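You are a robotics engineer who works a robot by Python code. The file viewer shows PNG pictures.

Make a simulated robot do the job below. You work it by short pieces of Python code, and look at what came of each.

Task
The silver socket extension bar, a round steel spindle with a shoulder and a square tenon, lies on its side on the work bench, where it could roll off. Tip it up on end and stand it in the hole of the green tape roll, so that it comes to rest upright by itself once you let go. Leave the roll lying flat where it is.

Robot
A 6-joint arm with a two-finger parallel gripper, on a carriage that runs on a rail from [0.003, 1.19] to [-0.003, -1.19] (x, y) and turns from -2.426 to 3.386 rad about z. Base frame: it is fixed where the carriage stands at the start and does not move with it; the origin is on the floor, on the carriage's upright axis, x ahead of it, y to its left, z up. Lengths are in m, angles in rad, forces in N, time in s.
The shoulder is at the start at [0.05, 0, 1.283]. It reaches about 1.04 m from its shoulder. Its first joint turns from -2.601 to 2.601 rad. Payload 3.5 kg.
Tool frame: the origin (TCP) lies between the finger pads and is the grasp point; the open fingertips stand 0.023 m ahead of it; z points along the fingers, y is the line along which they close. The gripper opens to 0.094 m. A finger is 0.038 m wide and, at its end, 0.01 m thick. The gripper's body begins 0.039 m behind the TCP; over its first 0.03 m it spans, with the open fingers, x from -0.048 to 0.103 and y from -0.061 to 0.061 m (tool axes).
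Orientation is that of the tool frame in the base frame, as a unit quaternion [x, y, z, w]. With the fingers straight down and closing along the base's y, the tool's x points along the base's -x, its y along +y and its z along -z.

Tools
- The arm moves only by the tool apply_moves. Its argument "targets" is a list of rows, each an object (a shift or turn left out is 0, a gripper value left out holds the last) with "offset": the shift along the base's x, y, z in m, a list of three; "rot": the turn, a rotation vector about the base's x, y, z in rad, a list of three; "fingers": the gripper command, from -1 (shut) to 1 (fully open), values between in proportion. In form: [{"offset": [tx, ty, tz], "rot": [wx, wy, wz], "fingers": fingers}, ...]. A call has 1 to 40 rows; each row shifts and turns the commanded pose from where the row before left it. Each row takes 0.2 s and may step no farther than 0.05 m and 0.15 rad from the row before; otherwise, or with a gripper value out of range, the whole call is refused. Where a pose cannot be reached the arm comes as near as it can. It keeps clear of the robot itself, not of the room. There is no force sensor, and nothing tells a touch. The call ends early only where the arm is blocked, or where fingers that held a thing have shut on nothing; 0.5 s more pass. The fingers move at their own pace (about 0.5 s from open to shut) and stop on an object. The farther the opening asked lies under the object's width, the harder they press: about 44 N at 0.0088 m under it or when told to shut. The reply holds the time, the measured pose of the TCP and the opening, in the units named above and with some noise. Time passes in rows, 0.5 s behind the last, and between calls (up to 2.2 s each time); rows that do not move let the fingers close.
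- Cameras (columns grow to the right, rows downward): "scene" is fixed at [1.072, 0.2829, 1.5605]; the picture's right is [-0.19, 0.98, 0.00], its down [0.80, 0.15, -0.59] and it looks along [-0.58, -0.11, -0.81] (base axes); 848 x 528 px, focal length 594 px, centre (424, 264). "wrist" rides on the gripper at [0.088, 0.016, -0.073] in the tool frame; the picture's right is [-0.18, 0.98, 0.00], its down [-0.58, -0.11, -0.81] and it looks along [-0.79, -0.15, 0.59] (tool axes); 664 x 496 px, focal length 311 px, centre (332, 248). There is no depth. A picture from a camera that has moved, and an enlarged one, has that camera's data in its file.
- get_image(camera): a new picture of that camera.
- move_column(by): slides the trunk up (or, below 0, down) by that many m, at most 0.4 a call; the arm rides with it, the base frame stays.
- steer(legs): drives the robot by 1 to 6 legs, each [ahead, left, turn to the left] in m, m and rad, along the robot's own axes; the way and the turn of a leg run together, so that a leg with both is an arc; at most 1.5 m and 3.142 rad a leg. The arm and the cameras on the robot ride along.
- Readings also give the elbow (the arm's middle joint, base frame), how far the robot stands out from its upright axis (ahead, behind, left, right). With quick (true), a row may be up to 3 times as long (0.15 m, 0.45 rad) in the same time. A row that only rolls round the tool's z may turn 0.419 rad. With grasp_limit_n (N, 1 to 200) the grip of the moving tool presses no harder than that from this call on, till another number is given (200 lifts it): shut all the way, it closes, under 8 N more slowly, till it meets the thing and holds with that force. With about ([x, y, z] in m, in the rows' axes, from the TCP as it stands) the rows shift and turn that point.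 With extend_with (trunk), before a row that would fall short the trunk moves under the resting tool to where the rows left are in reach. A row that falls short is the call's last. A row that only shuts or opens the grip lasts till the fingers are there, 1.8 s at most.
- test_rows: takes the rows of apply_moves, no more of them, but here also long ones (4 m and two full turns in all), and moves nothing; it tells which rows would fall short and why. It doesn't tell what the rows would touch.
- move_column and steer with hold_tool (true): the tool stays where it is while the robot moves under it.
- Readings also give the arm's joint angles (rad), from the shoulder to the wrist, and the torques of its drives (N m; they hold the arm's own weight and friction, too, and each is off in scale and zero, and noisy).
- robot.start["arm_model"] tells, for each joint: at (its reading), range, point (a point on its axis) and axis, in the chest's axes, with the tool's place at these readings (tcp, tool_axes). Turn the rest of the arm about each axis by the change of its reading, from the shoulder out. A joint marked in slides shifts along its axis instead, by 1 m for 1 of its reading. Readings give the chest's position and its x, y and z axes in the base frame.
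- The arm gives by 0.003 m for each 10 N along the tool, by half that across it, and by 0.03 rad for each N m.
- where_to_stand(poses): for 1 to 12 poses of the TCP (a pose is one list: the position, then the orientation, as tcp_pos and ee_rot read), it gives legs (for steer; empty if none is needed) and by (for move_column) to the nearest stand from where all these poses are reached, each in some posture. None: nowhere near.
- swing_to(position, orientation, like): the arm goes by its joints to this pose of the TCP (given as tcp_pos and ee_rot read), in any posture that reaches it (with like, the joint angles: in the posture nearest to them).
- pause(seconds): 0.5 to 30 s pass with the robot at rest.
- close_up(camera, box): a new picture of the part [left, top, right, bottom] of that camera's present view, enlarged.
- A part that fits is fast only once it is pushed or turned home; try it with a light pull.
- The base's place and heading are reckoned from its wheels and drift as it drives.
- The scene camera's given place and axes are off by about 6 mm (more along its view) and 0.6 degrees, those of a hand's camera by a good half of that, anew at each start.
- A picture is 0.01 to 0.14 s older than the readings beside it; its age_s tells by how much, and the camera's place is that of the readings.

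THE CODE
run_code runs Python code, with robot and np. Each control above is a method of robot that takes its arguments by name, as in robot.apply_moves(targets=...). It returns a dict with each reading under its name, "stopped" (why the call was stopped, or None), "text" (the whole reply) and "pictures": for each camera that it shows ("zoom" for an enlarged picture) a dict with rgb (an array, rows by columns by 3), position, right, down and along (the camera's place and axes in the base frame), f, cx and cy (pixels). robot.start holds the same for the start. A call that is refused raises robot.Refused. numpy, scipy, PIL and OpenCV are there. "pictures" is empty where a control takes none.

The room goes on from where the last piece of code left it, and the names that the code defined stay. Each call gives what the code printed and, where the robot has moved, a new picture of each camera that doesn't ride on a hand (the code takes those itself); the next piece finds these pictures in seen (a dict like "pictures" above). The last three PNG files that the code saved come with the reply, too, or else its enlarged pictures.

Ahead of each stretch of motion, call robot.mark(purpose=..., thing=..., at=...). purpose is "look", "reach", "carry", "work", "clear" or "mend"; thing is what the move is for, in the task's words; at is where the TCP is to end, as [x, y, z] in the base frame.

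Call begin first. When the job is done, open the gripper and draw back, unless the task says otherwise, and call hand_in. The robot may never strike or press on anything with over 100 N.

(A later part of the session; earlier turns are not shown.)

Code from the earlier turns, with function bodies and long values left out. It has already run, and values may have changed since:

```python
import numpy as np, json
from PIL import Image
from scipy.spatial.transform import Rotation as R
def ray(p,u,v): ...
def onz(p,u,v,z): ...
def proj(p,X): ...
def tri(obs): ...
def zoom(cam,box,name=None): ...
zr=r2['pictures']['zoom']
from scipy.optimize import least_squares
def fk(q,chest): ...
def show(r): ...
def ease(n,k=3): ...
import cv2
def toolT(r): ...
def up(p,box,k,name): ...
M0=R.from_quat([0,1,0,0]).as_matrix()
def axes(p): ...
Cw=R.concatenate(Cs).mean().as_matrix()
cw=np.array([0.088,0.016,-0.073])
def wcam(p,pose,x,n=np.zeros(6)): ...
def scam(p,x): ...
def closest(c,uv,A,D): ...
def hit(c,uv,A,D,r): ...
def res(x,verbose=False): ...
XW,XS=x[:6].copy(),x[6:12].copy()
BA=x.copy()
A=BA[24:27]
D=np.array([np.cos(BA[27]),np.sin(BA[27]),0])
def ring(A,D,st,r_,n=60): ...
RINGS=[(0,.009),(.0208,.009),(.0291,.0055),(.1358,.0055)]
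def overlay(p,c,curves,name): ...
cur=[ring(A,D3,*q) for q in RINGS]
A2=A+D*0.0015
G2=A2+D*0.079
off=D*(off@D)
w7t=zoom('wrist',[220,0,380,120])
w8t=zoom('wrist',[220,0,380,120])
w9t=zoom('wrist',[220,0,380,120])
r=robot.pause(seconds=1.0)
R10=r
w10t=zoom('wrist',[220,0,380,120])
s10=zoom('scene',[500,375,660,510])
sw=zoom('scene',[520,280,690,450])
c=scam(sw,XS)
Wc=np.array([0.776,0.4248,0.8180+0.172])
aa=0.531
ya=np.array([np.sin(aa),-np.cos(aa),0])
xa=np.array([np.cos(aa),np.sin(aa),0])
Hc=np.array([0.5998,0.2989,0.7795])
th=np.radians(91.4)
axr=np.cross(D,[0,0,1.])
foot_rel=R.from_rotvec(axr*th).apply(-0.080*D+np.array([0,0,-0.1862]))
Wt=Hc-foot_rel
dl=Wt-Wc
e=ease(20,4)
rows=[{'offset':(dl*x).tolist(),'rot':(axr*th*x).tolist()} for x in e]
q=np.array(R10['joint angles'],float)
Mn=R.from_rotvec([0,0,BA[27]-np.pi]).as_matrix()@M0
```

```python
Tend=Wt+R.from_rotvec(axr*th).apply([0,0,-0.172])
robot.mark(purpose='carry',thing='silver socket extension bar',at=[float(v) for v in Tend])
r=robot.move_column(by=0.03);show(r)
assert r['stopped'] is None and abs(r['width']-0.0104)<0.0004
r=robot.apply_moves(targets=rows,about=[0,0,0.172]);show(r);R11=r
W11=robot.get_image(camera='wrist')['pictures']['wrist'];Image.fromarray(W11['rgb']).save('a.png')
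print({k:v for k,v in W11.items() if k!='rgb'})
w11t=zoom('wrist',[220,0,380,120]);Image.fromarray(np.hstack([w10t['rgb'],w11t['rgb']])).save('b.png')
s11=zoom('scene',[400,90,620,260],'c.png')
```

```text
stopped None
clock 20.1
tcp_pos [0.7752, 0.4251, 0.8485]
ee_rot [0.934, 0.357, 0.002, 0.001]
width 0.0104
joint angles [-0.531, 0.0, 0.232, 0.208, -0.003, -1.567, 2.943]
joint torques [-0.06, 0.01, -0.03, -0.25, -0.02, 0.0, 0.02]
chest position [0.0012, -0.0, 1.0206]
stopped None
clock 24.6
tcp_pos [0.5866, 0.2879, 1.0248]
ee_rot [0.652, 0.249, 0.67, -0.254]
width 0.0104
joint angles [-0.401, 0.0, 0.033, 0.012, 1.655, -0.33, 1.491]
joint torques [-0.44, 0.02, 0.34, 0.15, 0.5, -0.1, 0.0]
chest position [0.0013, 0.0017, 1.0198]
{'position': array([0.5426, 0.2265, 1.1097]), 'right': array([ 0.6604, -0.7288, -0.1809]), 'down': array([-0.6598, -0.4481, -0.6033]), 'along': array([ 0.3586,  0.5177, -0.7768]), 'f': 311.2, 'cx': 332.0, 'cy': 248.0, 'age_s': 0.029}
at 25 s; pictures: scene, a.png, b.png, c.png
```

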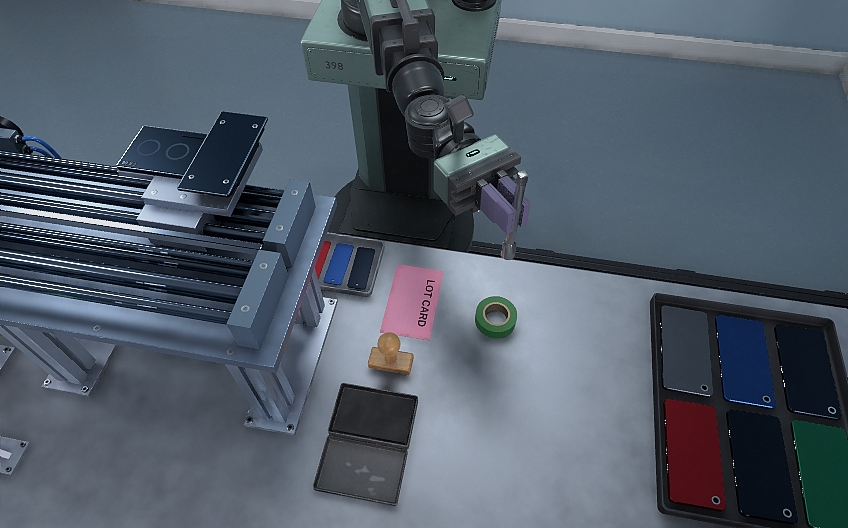

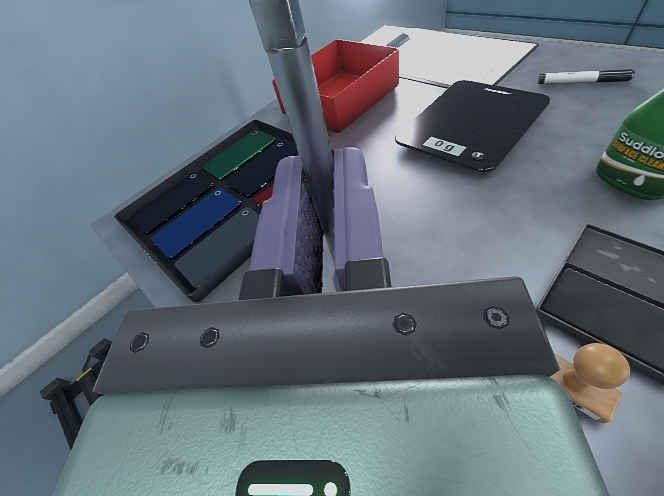

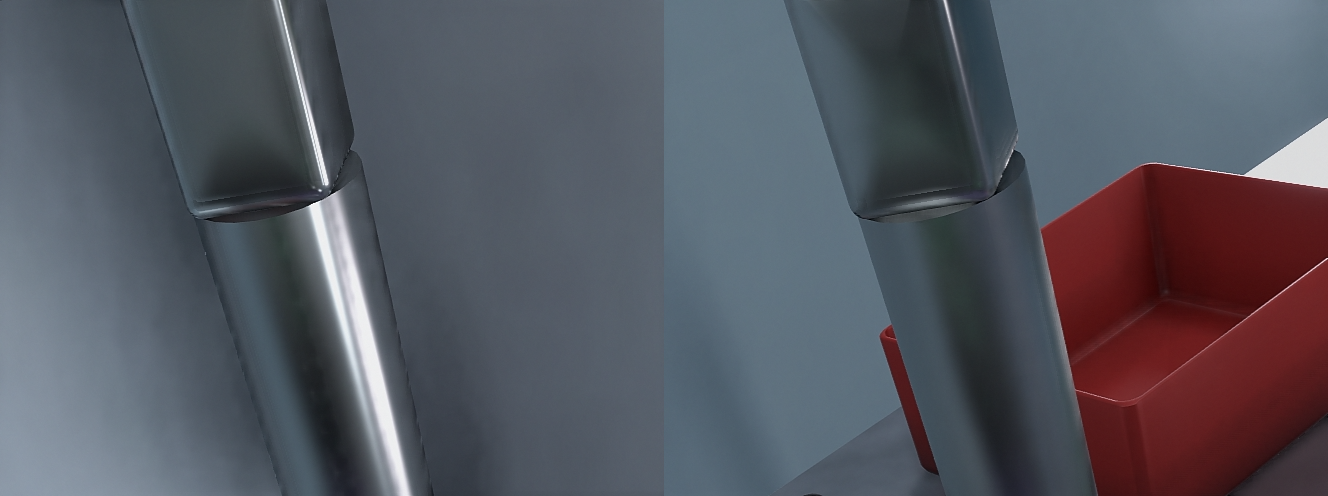

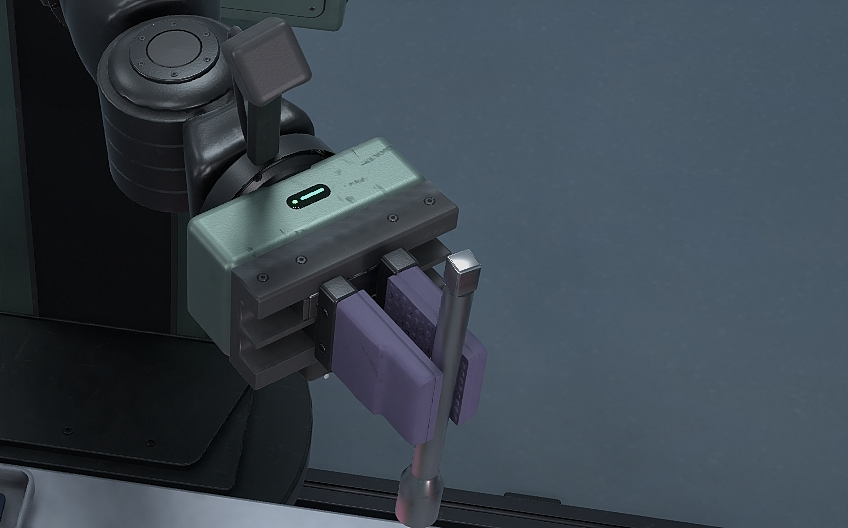

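```python
M11=axes(W11)@Cw.T;print(M11,toolT(R11)[1])
P11=np.mean([np.array(R11['tcp_pos']),W11['position']-M11@cw,fk(R11['joint angles'],[0,0,1.0203])[0]],0);print(P11,W11['position']-M11@cw,fk(R11['joint angles'],[0,0,1.0203])[0])
# bar in tool frame from the grasp
M8=axes(w8t)@Cw.T;P8=np.array([0.7760,0.4250,0.8030])
sl=np.radians(-1.45);D8=D*np.cos(sl)+np.array([0,0,np.sin(sl)])
At=M8.T@(A2-P8);Dt=M8.T@D8;print(At,Dt)
I=(np.zeros(3),np.eye(3))
At[1]=0;Dt[1]=0
Ab=P11+M11@At;Db=M11@Dt;print('foot',Ab,'dir',Db)
s11b=zoom('scene',[470,165,560,265])
def sil(c,A,D,segs=((0,.0208,.009),(.0291,.1358,.0055))):
    n=np.cross(D,A-c['position']);n/=np.linalg.norm(n)
    return [np.array([A+D*t+n*sg*r_ for t in np.arange(a_,b_,0.003)]) for a_,b_,r_ in segs for sg in (1,-1)]
c=scam(s11b,XS)
overlay(s11b,c,[ring(Ab,Db,*q,24) for q in RINGS]+sil(c,Ab,Db),'a.png')
im=np.hstack([np.array(Image.open('a.png'))[:,300:560],s11b['rgb'][:,300:560]]);Image.fromarray(im).resize((1040,1056),Image.BICUBIC).save('a.png')
w11a=zoom('wrist',[200,0,440,300]);c=wcam(w11a,I,XW)
overlay(w11a,c,[ring(At,Dt,*q,24) for q in RINGS]+sil(c,At,Dt),'b.png')
```

```text
[[-0.023   0.6695  0.7425]
 [-0.0151 -0.7428  0.6693]
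 [ 0.9997  0.0042  0.0273]] [[-0.0213  0.6647  0.7468]
 [-0.0157 -0.7471  0.6645]
 [ 0.9997  0.0024  0.0263]]
[0.5875 0.2884 1.0245] [0.5881 0.2886 1.0237] [0.5879 0.2888 1.0249]
[-0.0793  0.      0.0139] [ 0.9996 -0.0004  0.0287]
foot [0.5997 0.299  0.9456] dir [-0.0017  0.0041  1.0001]
at 25 s; pictures: a.png, b.png
```

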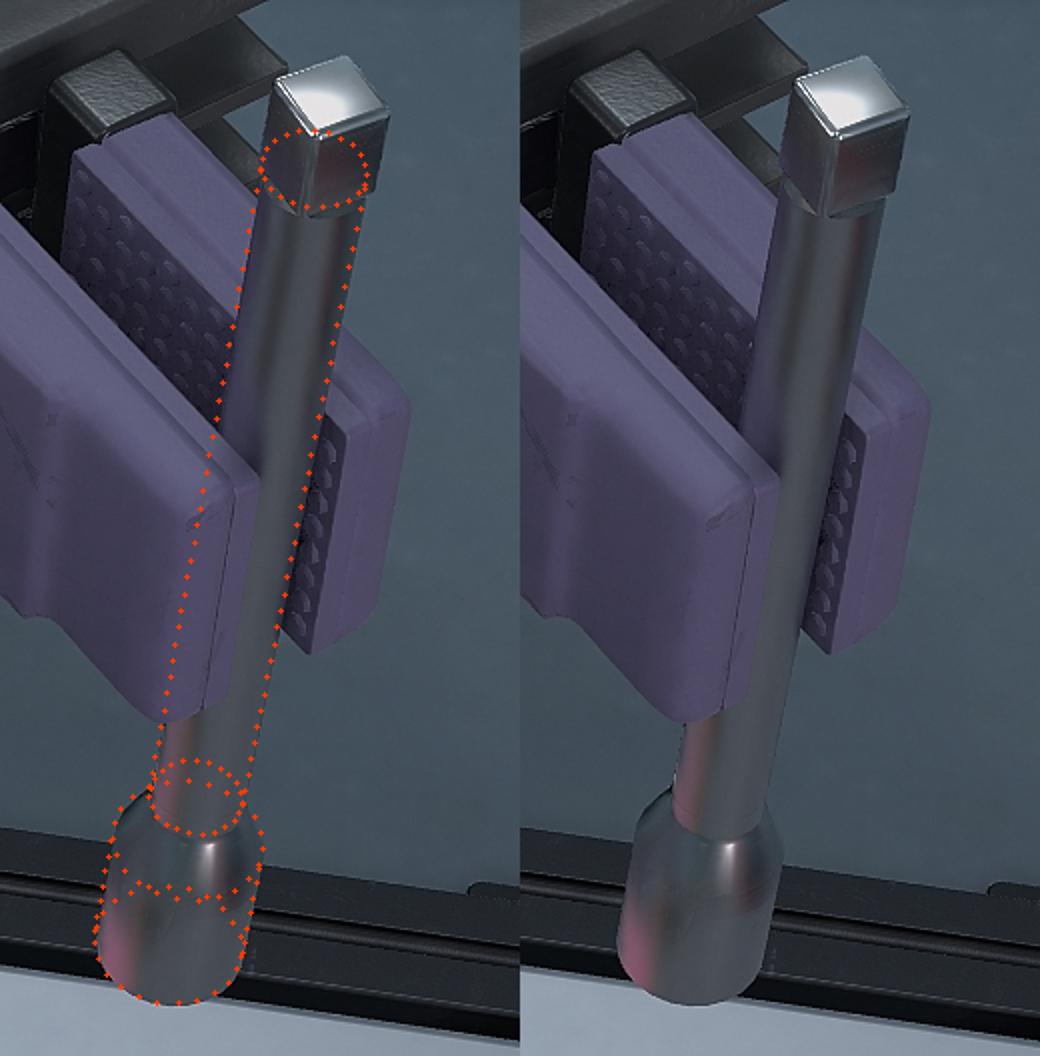

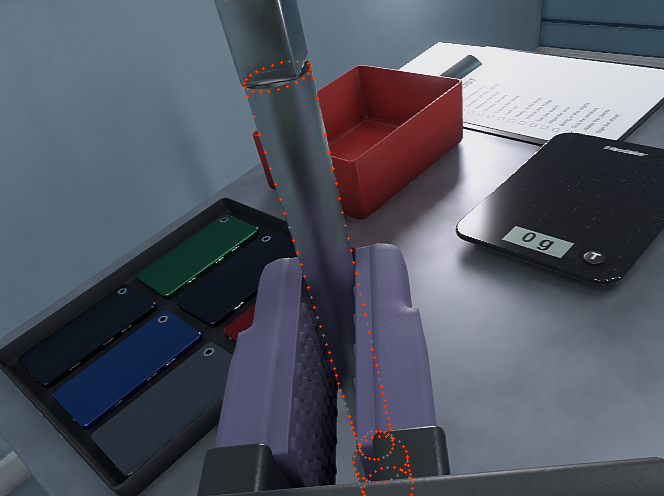

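```python
r=robot.move_column(by=-0.159);show(r);R12=r
W12=robot.get_image(camera='wrist')['pictures']['wrist']
w12t=zoom('wrist',[220,0,380,120]);Image.fromarray(np.hstack([w11t['rgb'],w12t['rgb']])).save('b.png')
M12=axes(W12)@Cw.T;P12=np.mean([np.array(r['tcp_pos']),W12['position']-M12@cw,fk(r['joint angles'],[0,0,1.0203-0.159])[0]],0)
Ab=P12+M12@At;Db=M12@Dt;print('foot',Ab,'dir',Db)
s12=zoom('scene',[440,235,560,345]);c=scam(s12,XS)
Zv=np.array([0,0,1.])
overlay(s12,c,[ring(Ab,Db,*q,24) for q in RINGS]+sil(c,Ab,Db),'a.png')
im=np.hstack([np.array(Image.open('a.png'))[:,270:570],s12['rgb'][:,270:570]]);Image.fromarray(im).resize((1200,1056),Image.BICUBIC).save('a.png')
```

```text
stopped None
clock 26.8
tcp_pos [0.5871, 0.2887, 0.8649]
ee_rot [0.652, 0.25, 0.669, -0.255]
width 0.0104
joint angles [-0.401, 0.0, 0.033, 0.012, 1.649, -0.332, 1.494]
joint torques [0.01, 0.04, 0.16, -0.05, 0.41, -0.07, 0.04]
chest position [-0.0, -0.0002, 0.8607]
foot [0.5996 0.2995 0.786 ] dir [-0.0001  0.0042  1.    ]
at 27 s; pictures: scene, b.png, a.png
```

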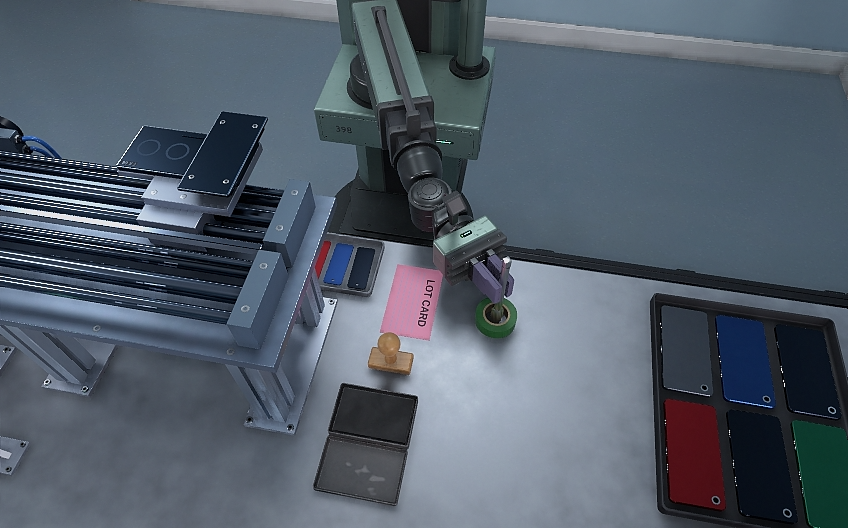

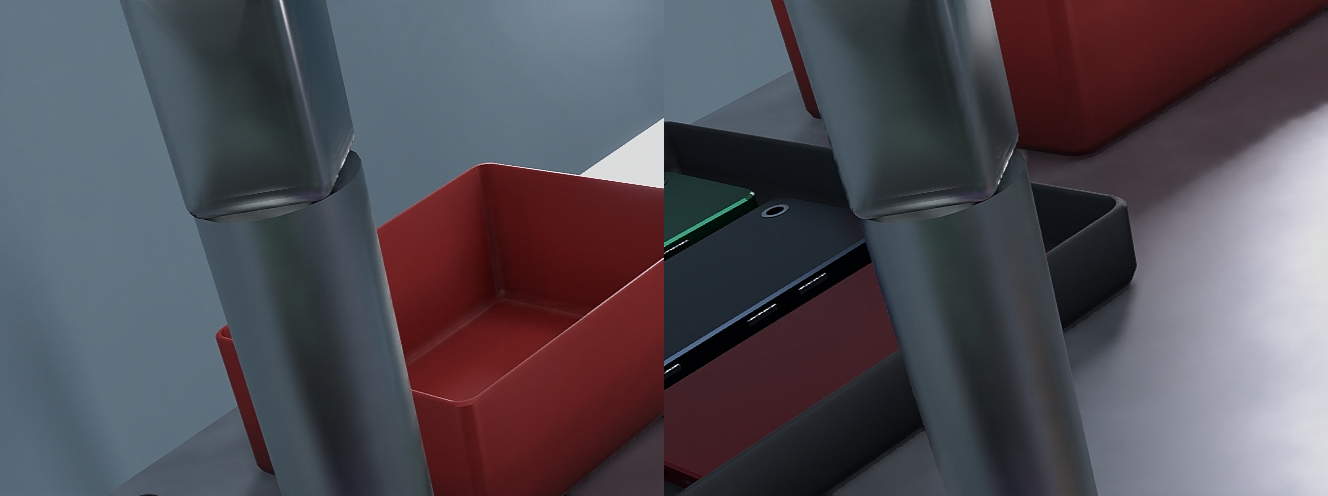

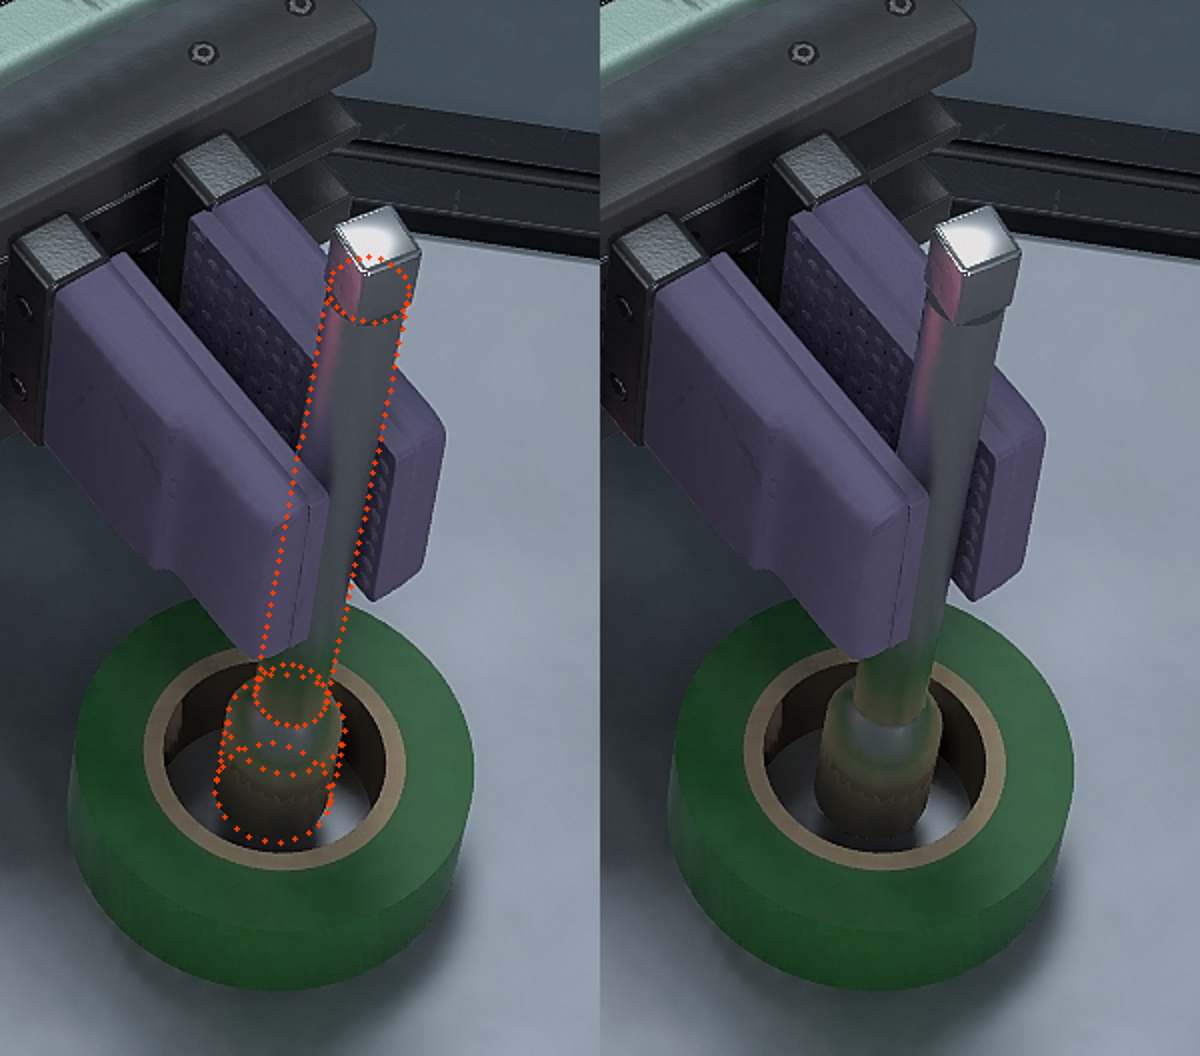

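```python
r=robot.move_column(by=-0.006);show(r);R13=r
w13t=zoom('wrist',[220,0,380,120]);Image.fromarray(np.hstack([w12t['rgb'],w13t['rgb']])).save('b.png')
s13=zoom('scene',[440,235,560,345])
im=np.hstack([s12['rgb'][:,270:570],s13['rgb'][:,270:570]]);Image.fromarray(im).resize((1200,1056),Image.BICUBIC).save('a.png')
def shift(pa,pb,box,m=30):
    ga=cv2.cvtColor(pa['rgb'],cv2.COLOR_RGB2GRAY);gb=cv2.cvtColor(pb['rgb'],cv2.COLOR_RGB2GRAY)
    l,t,rr,bb=box;cc=cv2.matchTemplate(gb[t-m:bb+m,l-m:rr+m],ga[t:bb,l:rr],cv2.TM_CCOEFF_NORMED)
    j,i=np.unravel_index(cc.argmax(),cc.shape);sp=lambda a,b,c:(a-c)/(2*(a-2*b+c))
    return np.array([i-m+sp(*cc[j,i-1:i+2]),j-m+sp(*cc[j-1:j+2,i])]),cc.max()
top=Ab+Db*0.147
print(shift(s12,s13,(438,106,478,150)),proj(c,top-[0,0,0.006])-proj(c,top))
print((axes(w13t)@Cw.T)@Dt)
```

```text
stopped None
clock 27.4
tcp_pos [0.5875, 0.2886, 0.8605]
ee_rot [0.652, 0.251, 0.668, -0.255]
width 0.0104
joint angles [-0.401, 0.0, 0.033, 0.012, 1.642, -0.332, 1.501]
joint torques [0.32, 0.05, -0.23, -0.07, 0.52, -0.05, 0.0]
chest position [-0.0002, 0.0013, 0.8566]
(array([-1.994, 12.524]), np.float32(0.8303016)) [-2.3698 12.8909]
[0.0003 0.0058 1.0001]
at 27 s; pictures: scene, b.png, a.png
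```

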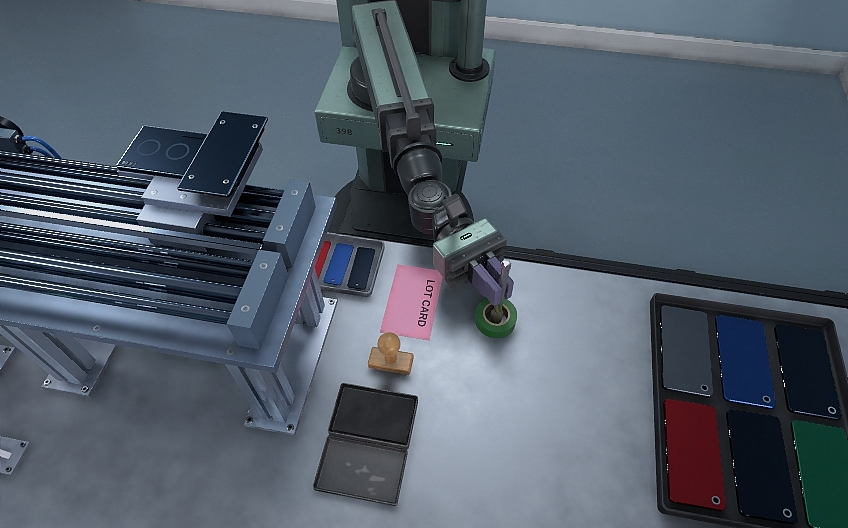

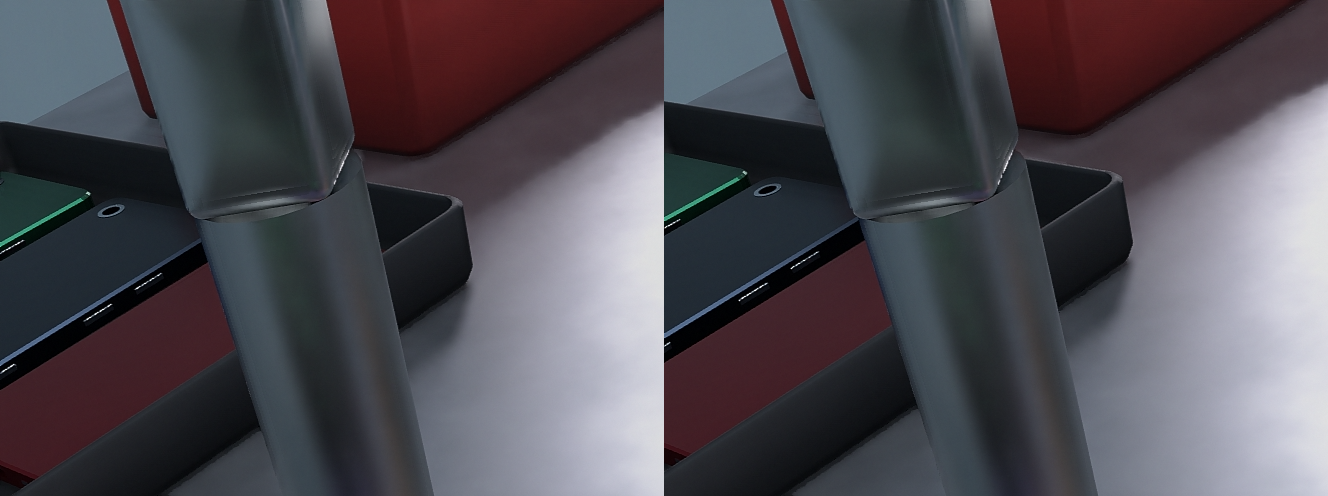

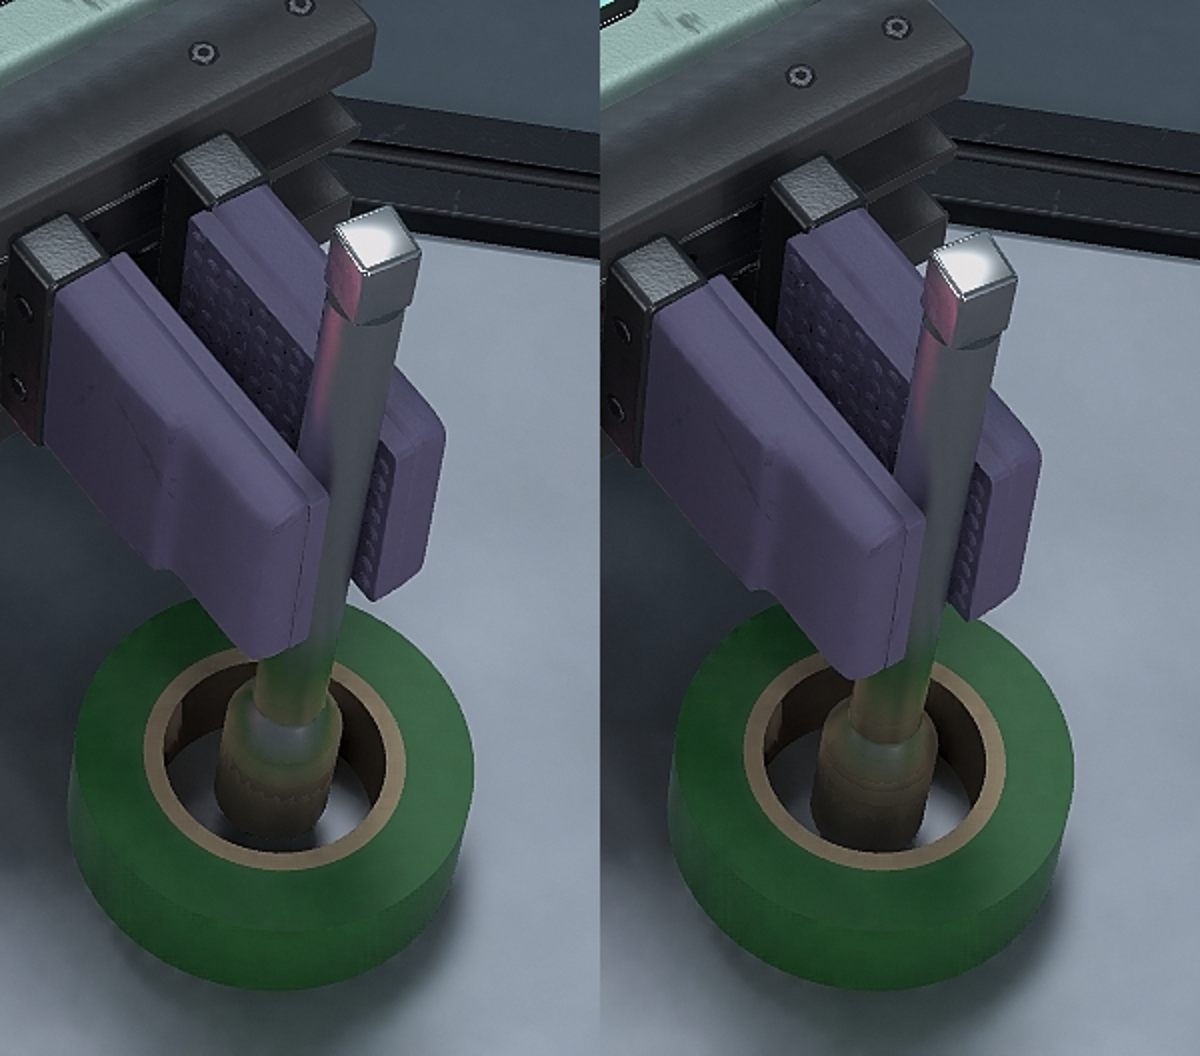

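```python
r=robot.move_column(by=-0.0015);show(r);R14=r
w14t=zoom('wrist',[220,0,380,120]);Image.fromarray(np.hstack([w13t['rgb'],w14t['rgb']])).save('b.png')
s14=zoom('scene',[440,235,560,345])
im=np.hstack([s13['rgb'][:,270:570],s14['rgb'][:,270:570]]);Image.fromarray(im).resize((1200,1056),Image.BICUBIC).save('a.png')
print(shift(s13,s14,(436,118,476,162)),proj(c,top-[0,0,0.0015])-proj(c,top))
print('foot',shift(s12,s13,(385,345,435,390),15),shift(s13,s14,(383,355,433,400),15),proj(c,Ab+[0,0,.02]-[0,0,0.006])-proj(c,Ab+[0,0,.02]))
print('in hand',shift(w13t,w14t,(200,150,345,230)),'bg',shift(w12t,w13t,(60,190,180,330)),shift(w13t,w14t,(60,170,180,310)))
print((axes(w14t)@Cw.T)@Dt)
```

```text
stopped None
clock 27.9
tcp_pos [0.5872, 0.2883, 0.8602]
ee_rot [0.651, 0.25, 0.67, -0.256]
width 0.0104
joint angles [-0.401, 0.0, 0.033, 0.012, 1.658, -0.332, 1.487]
joint torques [-0.09, -0.01, 0.13, -0.43, -0.07, -0.07, 0.06]
chest position [0.0007, -0.0016, 0.8551]
(array([-2.122 , -1.1189]), np.float32(0.9395052)) [-0.5952  3.2378]
foot (array([-2.3699,  9.0998]), np.float32(0.6450054)) (array([-0.5019,  0.2442]), np.float32(0.9347089)) [-1.8379 10.0593]
in hand (array([-0.0055, -0.0181]), np.float32(0.99386746)) bg (array([ -8.4406, -21.208 ]), np.float32(0.8850759)) (array([1.1605, 6.0923]), np.float32(0.9061676))
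[-0.0029  0.0024  1.    ]
at 28 s; pictures: scene, b.png, a.png
```

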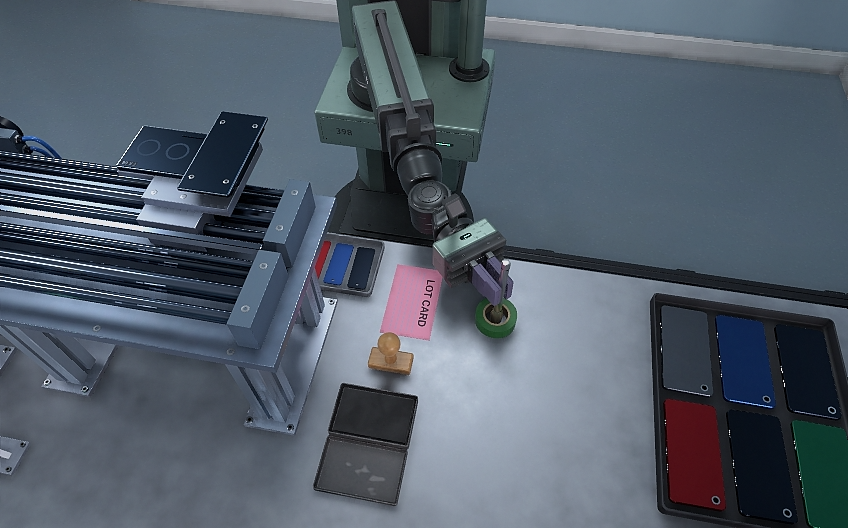

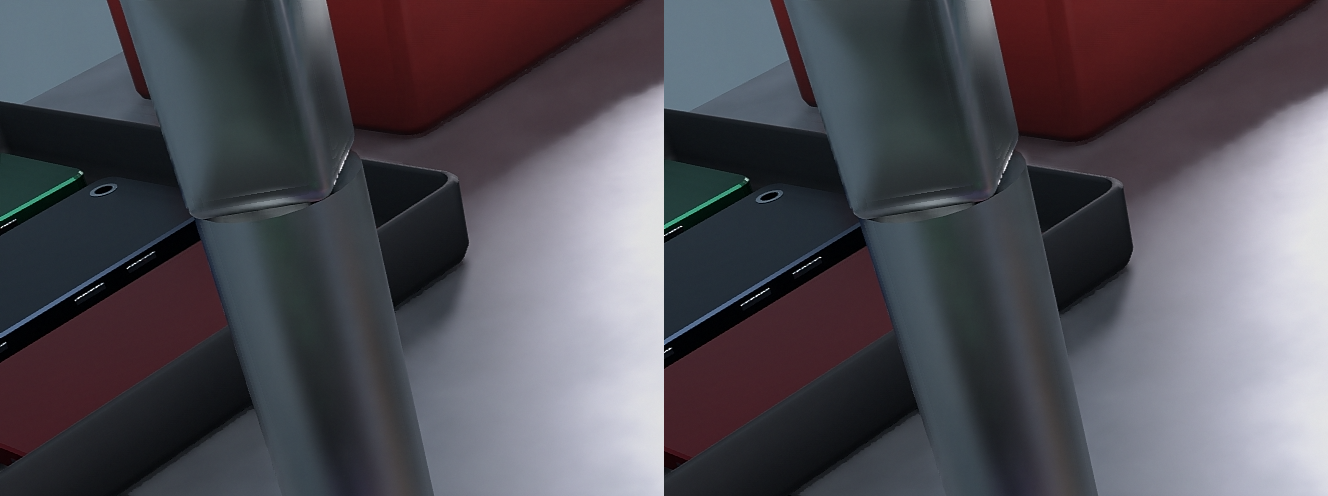

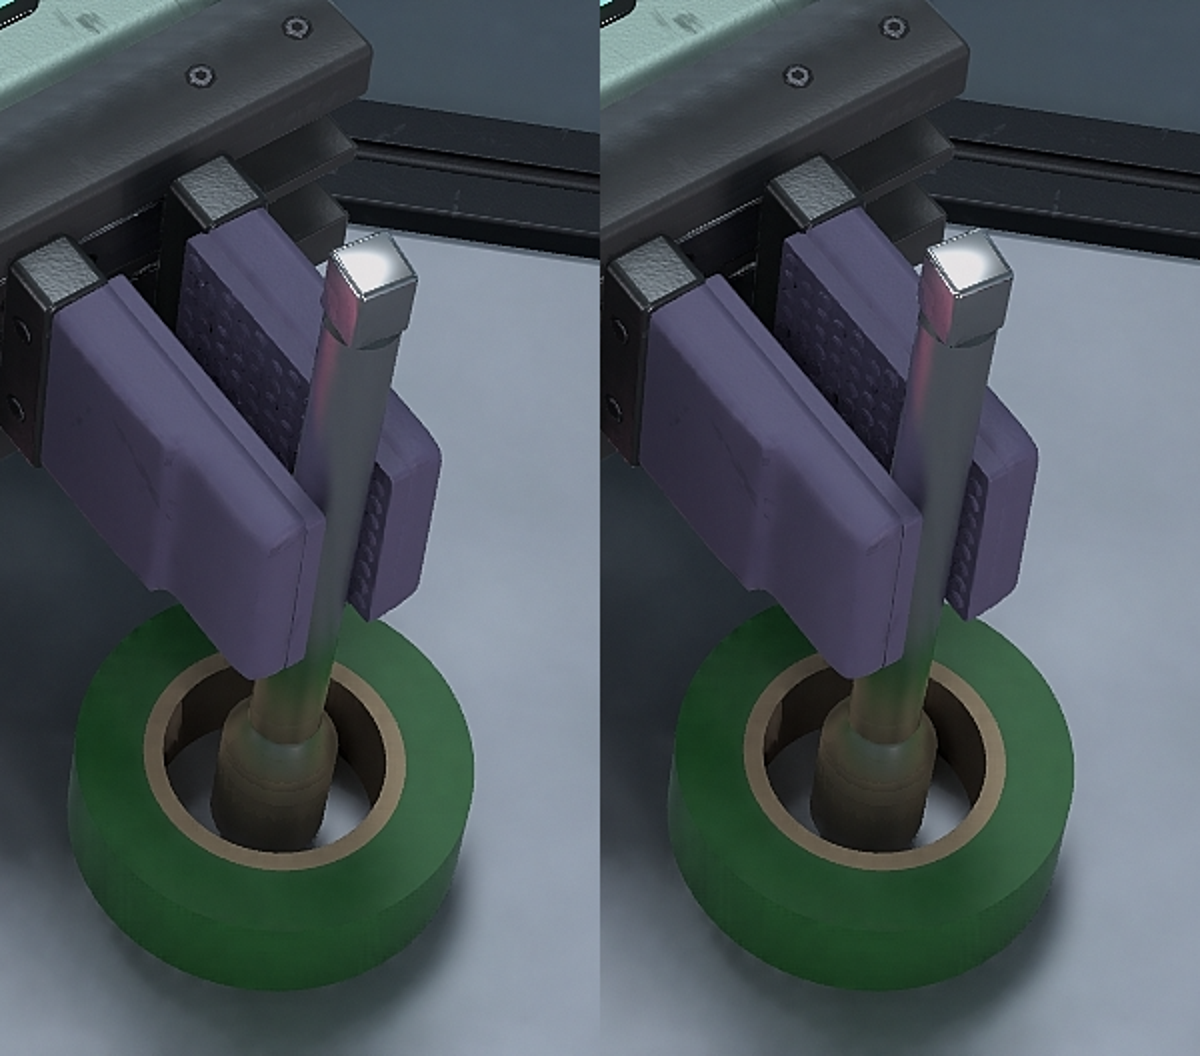

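```python
Pend=np.array([0.5873,0.2885,0.860])-D*0.04+[0,0,0.15]
robot.mark(purpose='clear',thing='silver socket extension bar',at=[float(v) for v in Pend])
r=robot.apply_moves(targets=[{'fingers':-0.68},{'fingers':-0.5},{'fingers':-0.1}]);show(r);R15=r
s15=zoom('scene',[440,235,560,345])
im=np.hstack([s14['rgb'][:,270:570],s15['rgb'][:,270:570]]);Image.fromarray(im).resize((1200,1056),Image.BICUBIC).save('a.png')
W15=robot.get_image(camera='wrist')['pictures']['wrist'];Image.fromarray(W15['rgb']).save('b.png')
back=[{'offset':(-D*0.04*x).tolist(),'fingers':f_} for x,f_ in zip(ease(4,2),(0.3,0.7,1,1))]
print(robot.test_rows(targets=back)['text'])
```

```text
stopped None
clock 29.6
tcp_pos [0.5879, 0.2901, 0.8588]
ee_rot [0.653, 0.247, 0.669, -0.257]
width 0.0419
joint angles [-0.403, 0.0, 0.033, 0.012, 1.648, -0.328, 1.503]
joint torques [0.16, 0.03, 0.13, 0.1, 0.42, -0.07, -0.01]
chest position [0.0009, -0.0014, 0.8551]
every row is in reach
at 30 s; pictures: scene, a.png, b.png
```

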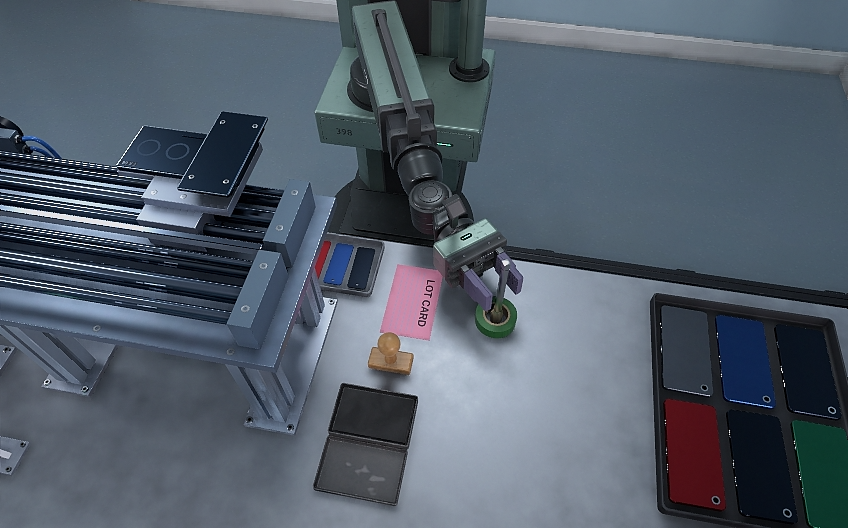

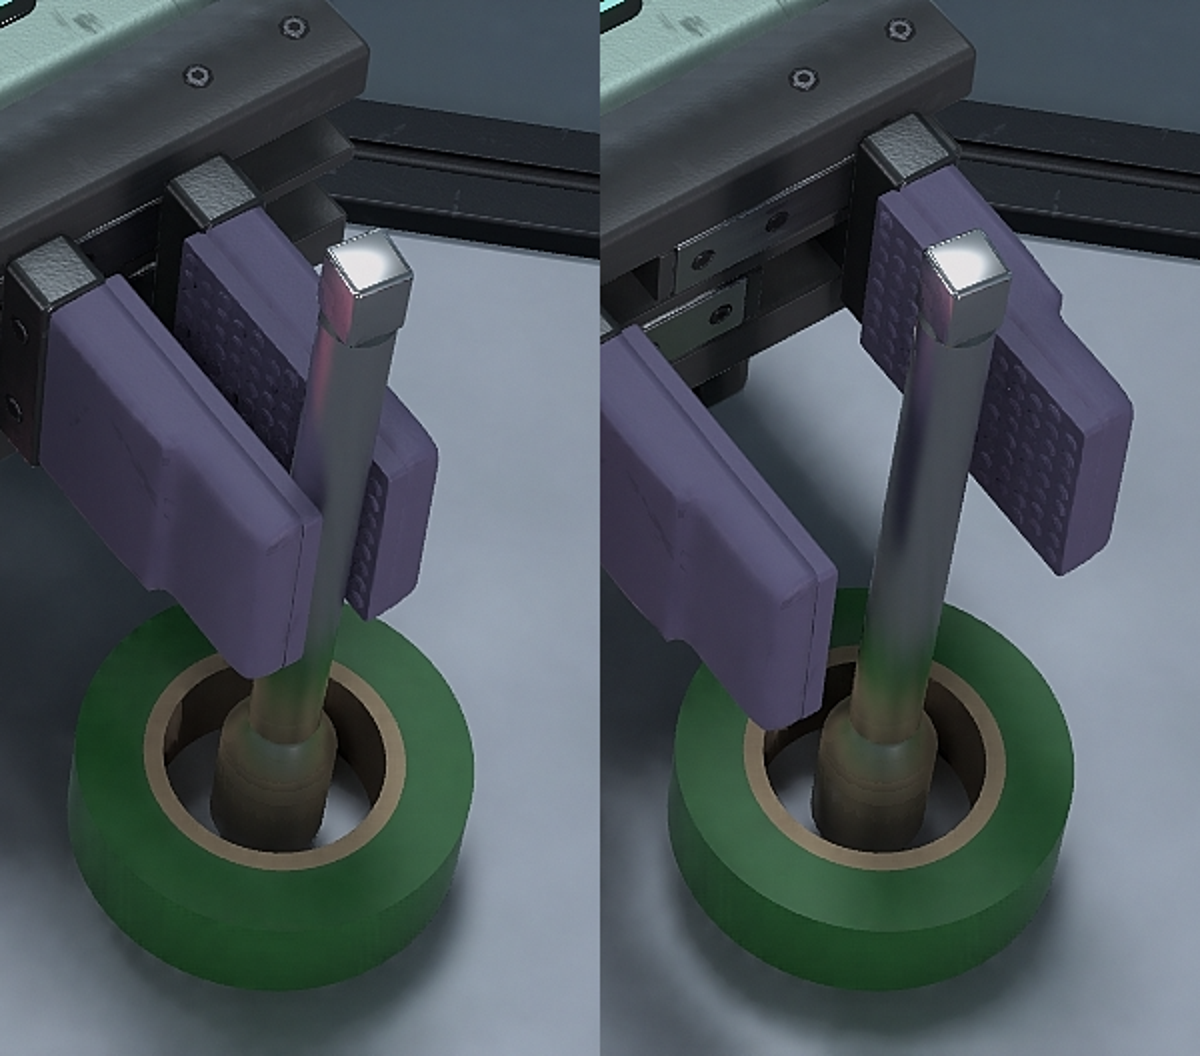

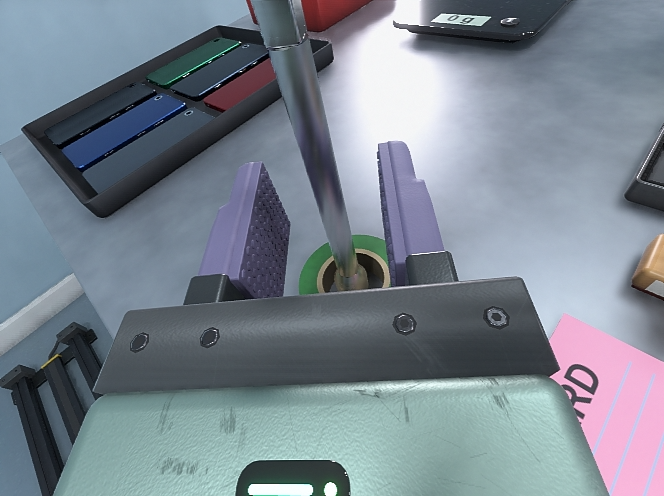

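```python
r=robot.apply_moves(targets=back);show(r)
assert r['stopped'] is None
r=robot.move_column(by=0.16);show(r)
s16=zoom('scene',[440,235,560,345]);c=scam(s16,XS)
Av=np.array([0.5996,0.2990,0.7808])
overlay(s16,c,[ring(Av,Zv,*q,24) for q in RINGS]+sil(c,Av,Zv),'a.png')
im=np.hstack([np.array(Image.open('a.png'))[:,270:570],s16['rgb'][:,270:570]]);Image.fromarray(im).resize((1200,1056),Image.BICUBIC).save('a.png')
print(shift(s15,s16,(436,118,476,162)))
zr2=zoom('scene',[450,280,545,355]);Image.fromarray(np.hstack([zr['rgb'][:,200:640],zr2['rgb'][:,200:640]])).save('b.png')
W16=robot.get_image(camera='wrist')['pictures']['wrist'];Image.fromarray(W16['rgb']).save('c.png')
```

```text
stopped None
clock 30.6
tcp_pos [0.5579, 0.2621, 0.8592]
ee_rot [0.652, 0.248, 0.668, -0.258]
width 0.0939
joint angles [-0.37, 0.0, 0.005, 0.002, 1.642, -0.361, 1.508]
joint torques [-0.33, 0.03, 0.63, 0.37, 0.43, -0.09, 0.01]
chest position [0.0009, -0.0015, 0.8551]
stopped None
clock 33.0
tcp_pos [0.5586, 0.2623, 1.0195]
ee_rot [0.652, 0.249, 0.668, -0.257]
width 0.0939
joint angles [-0.37, 0.0, 0.007, 0.002, 1.644, -0.361, 1.504]
joint torques [-0.01, 0.05, 0.27, -0.11, 0.56, -0.06, -0.03]
chest position [-0.0008, 0.0, 1.0143]
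(array([-0.0612,  0.0478]), np.float32(0.9074163))
at 33 s; pictures: scene, a.png, b.png, c.png
```

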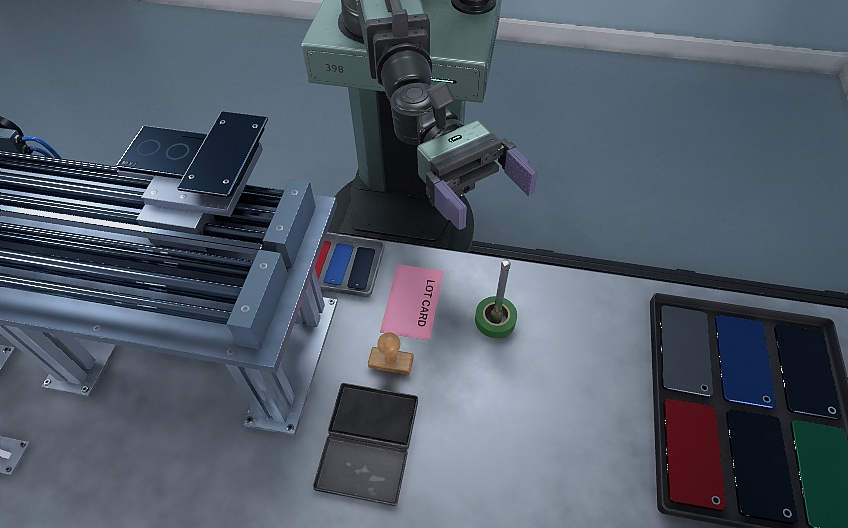

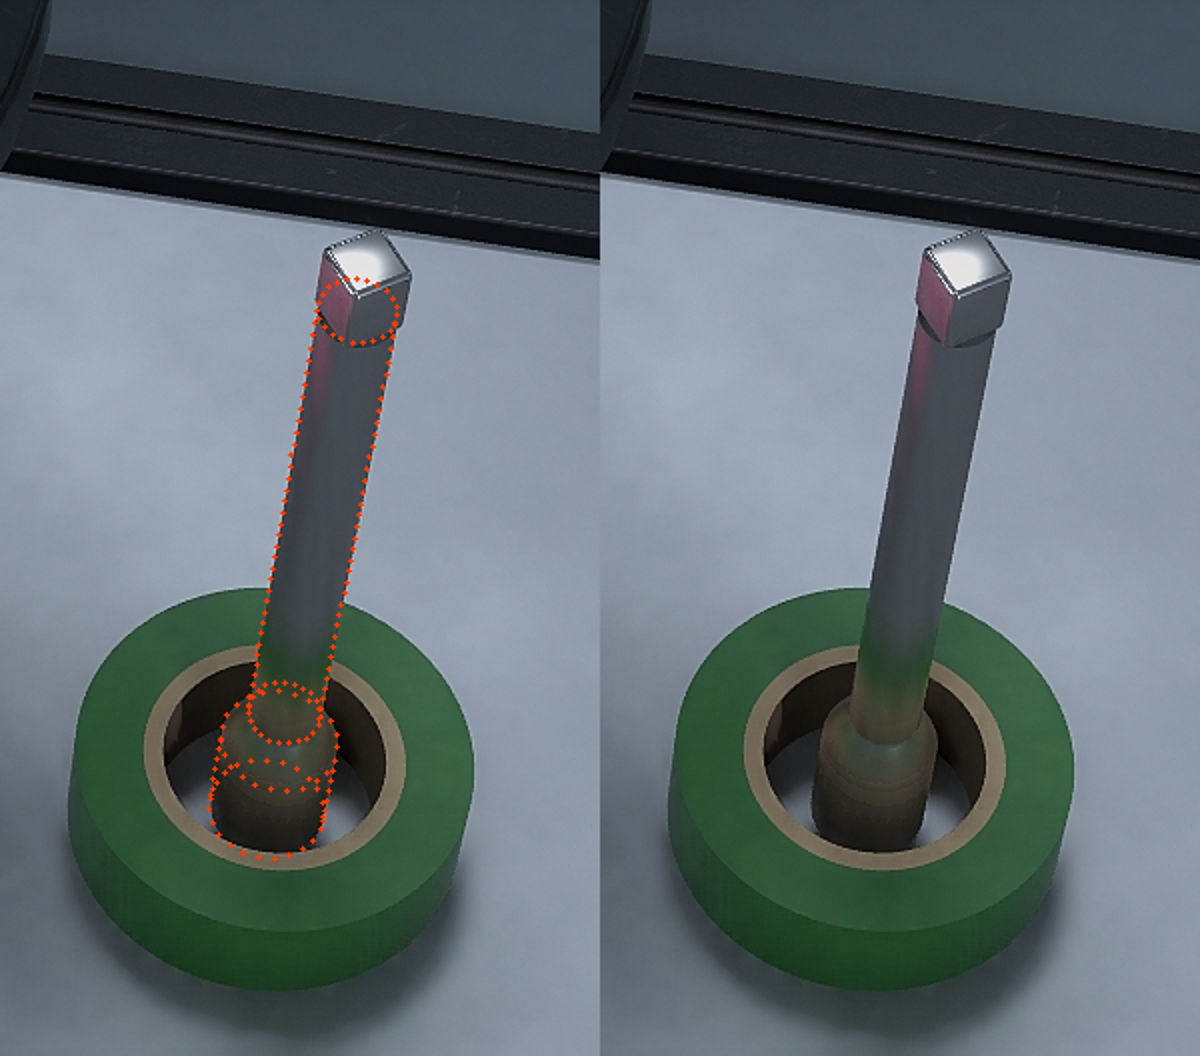

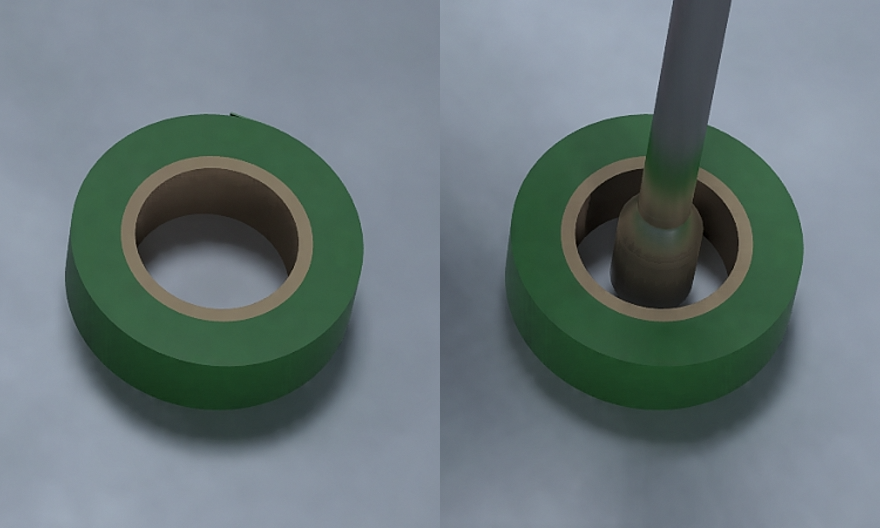

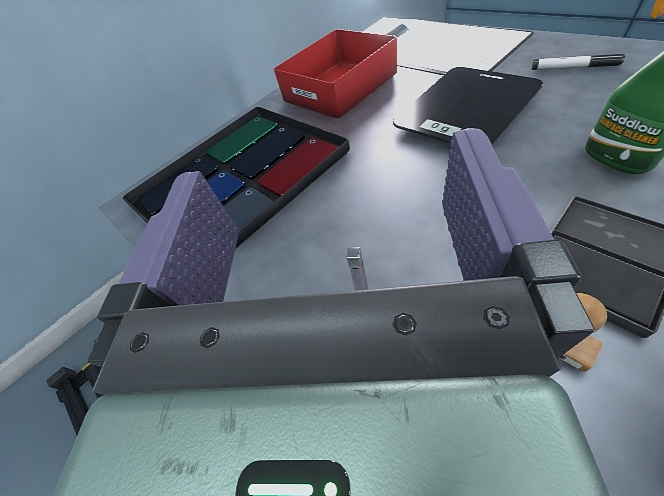

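Request:
hand_in()

```text
Handed in.
```

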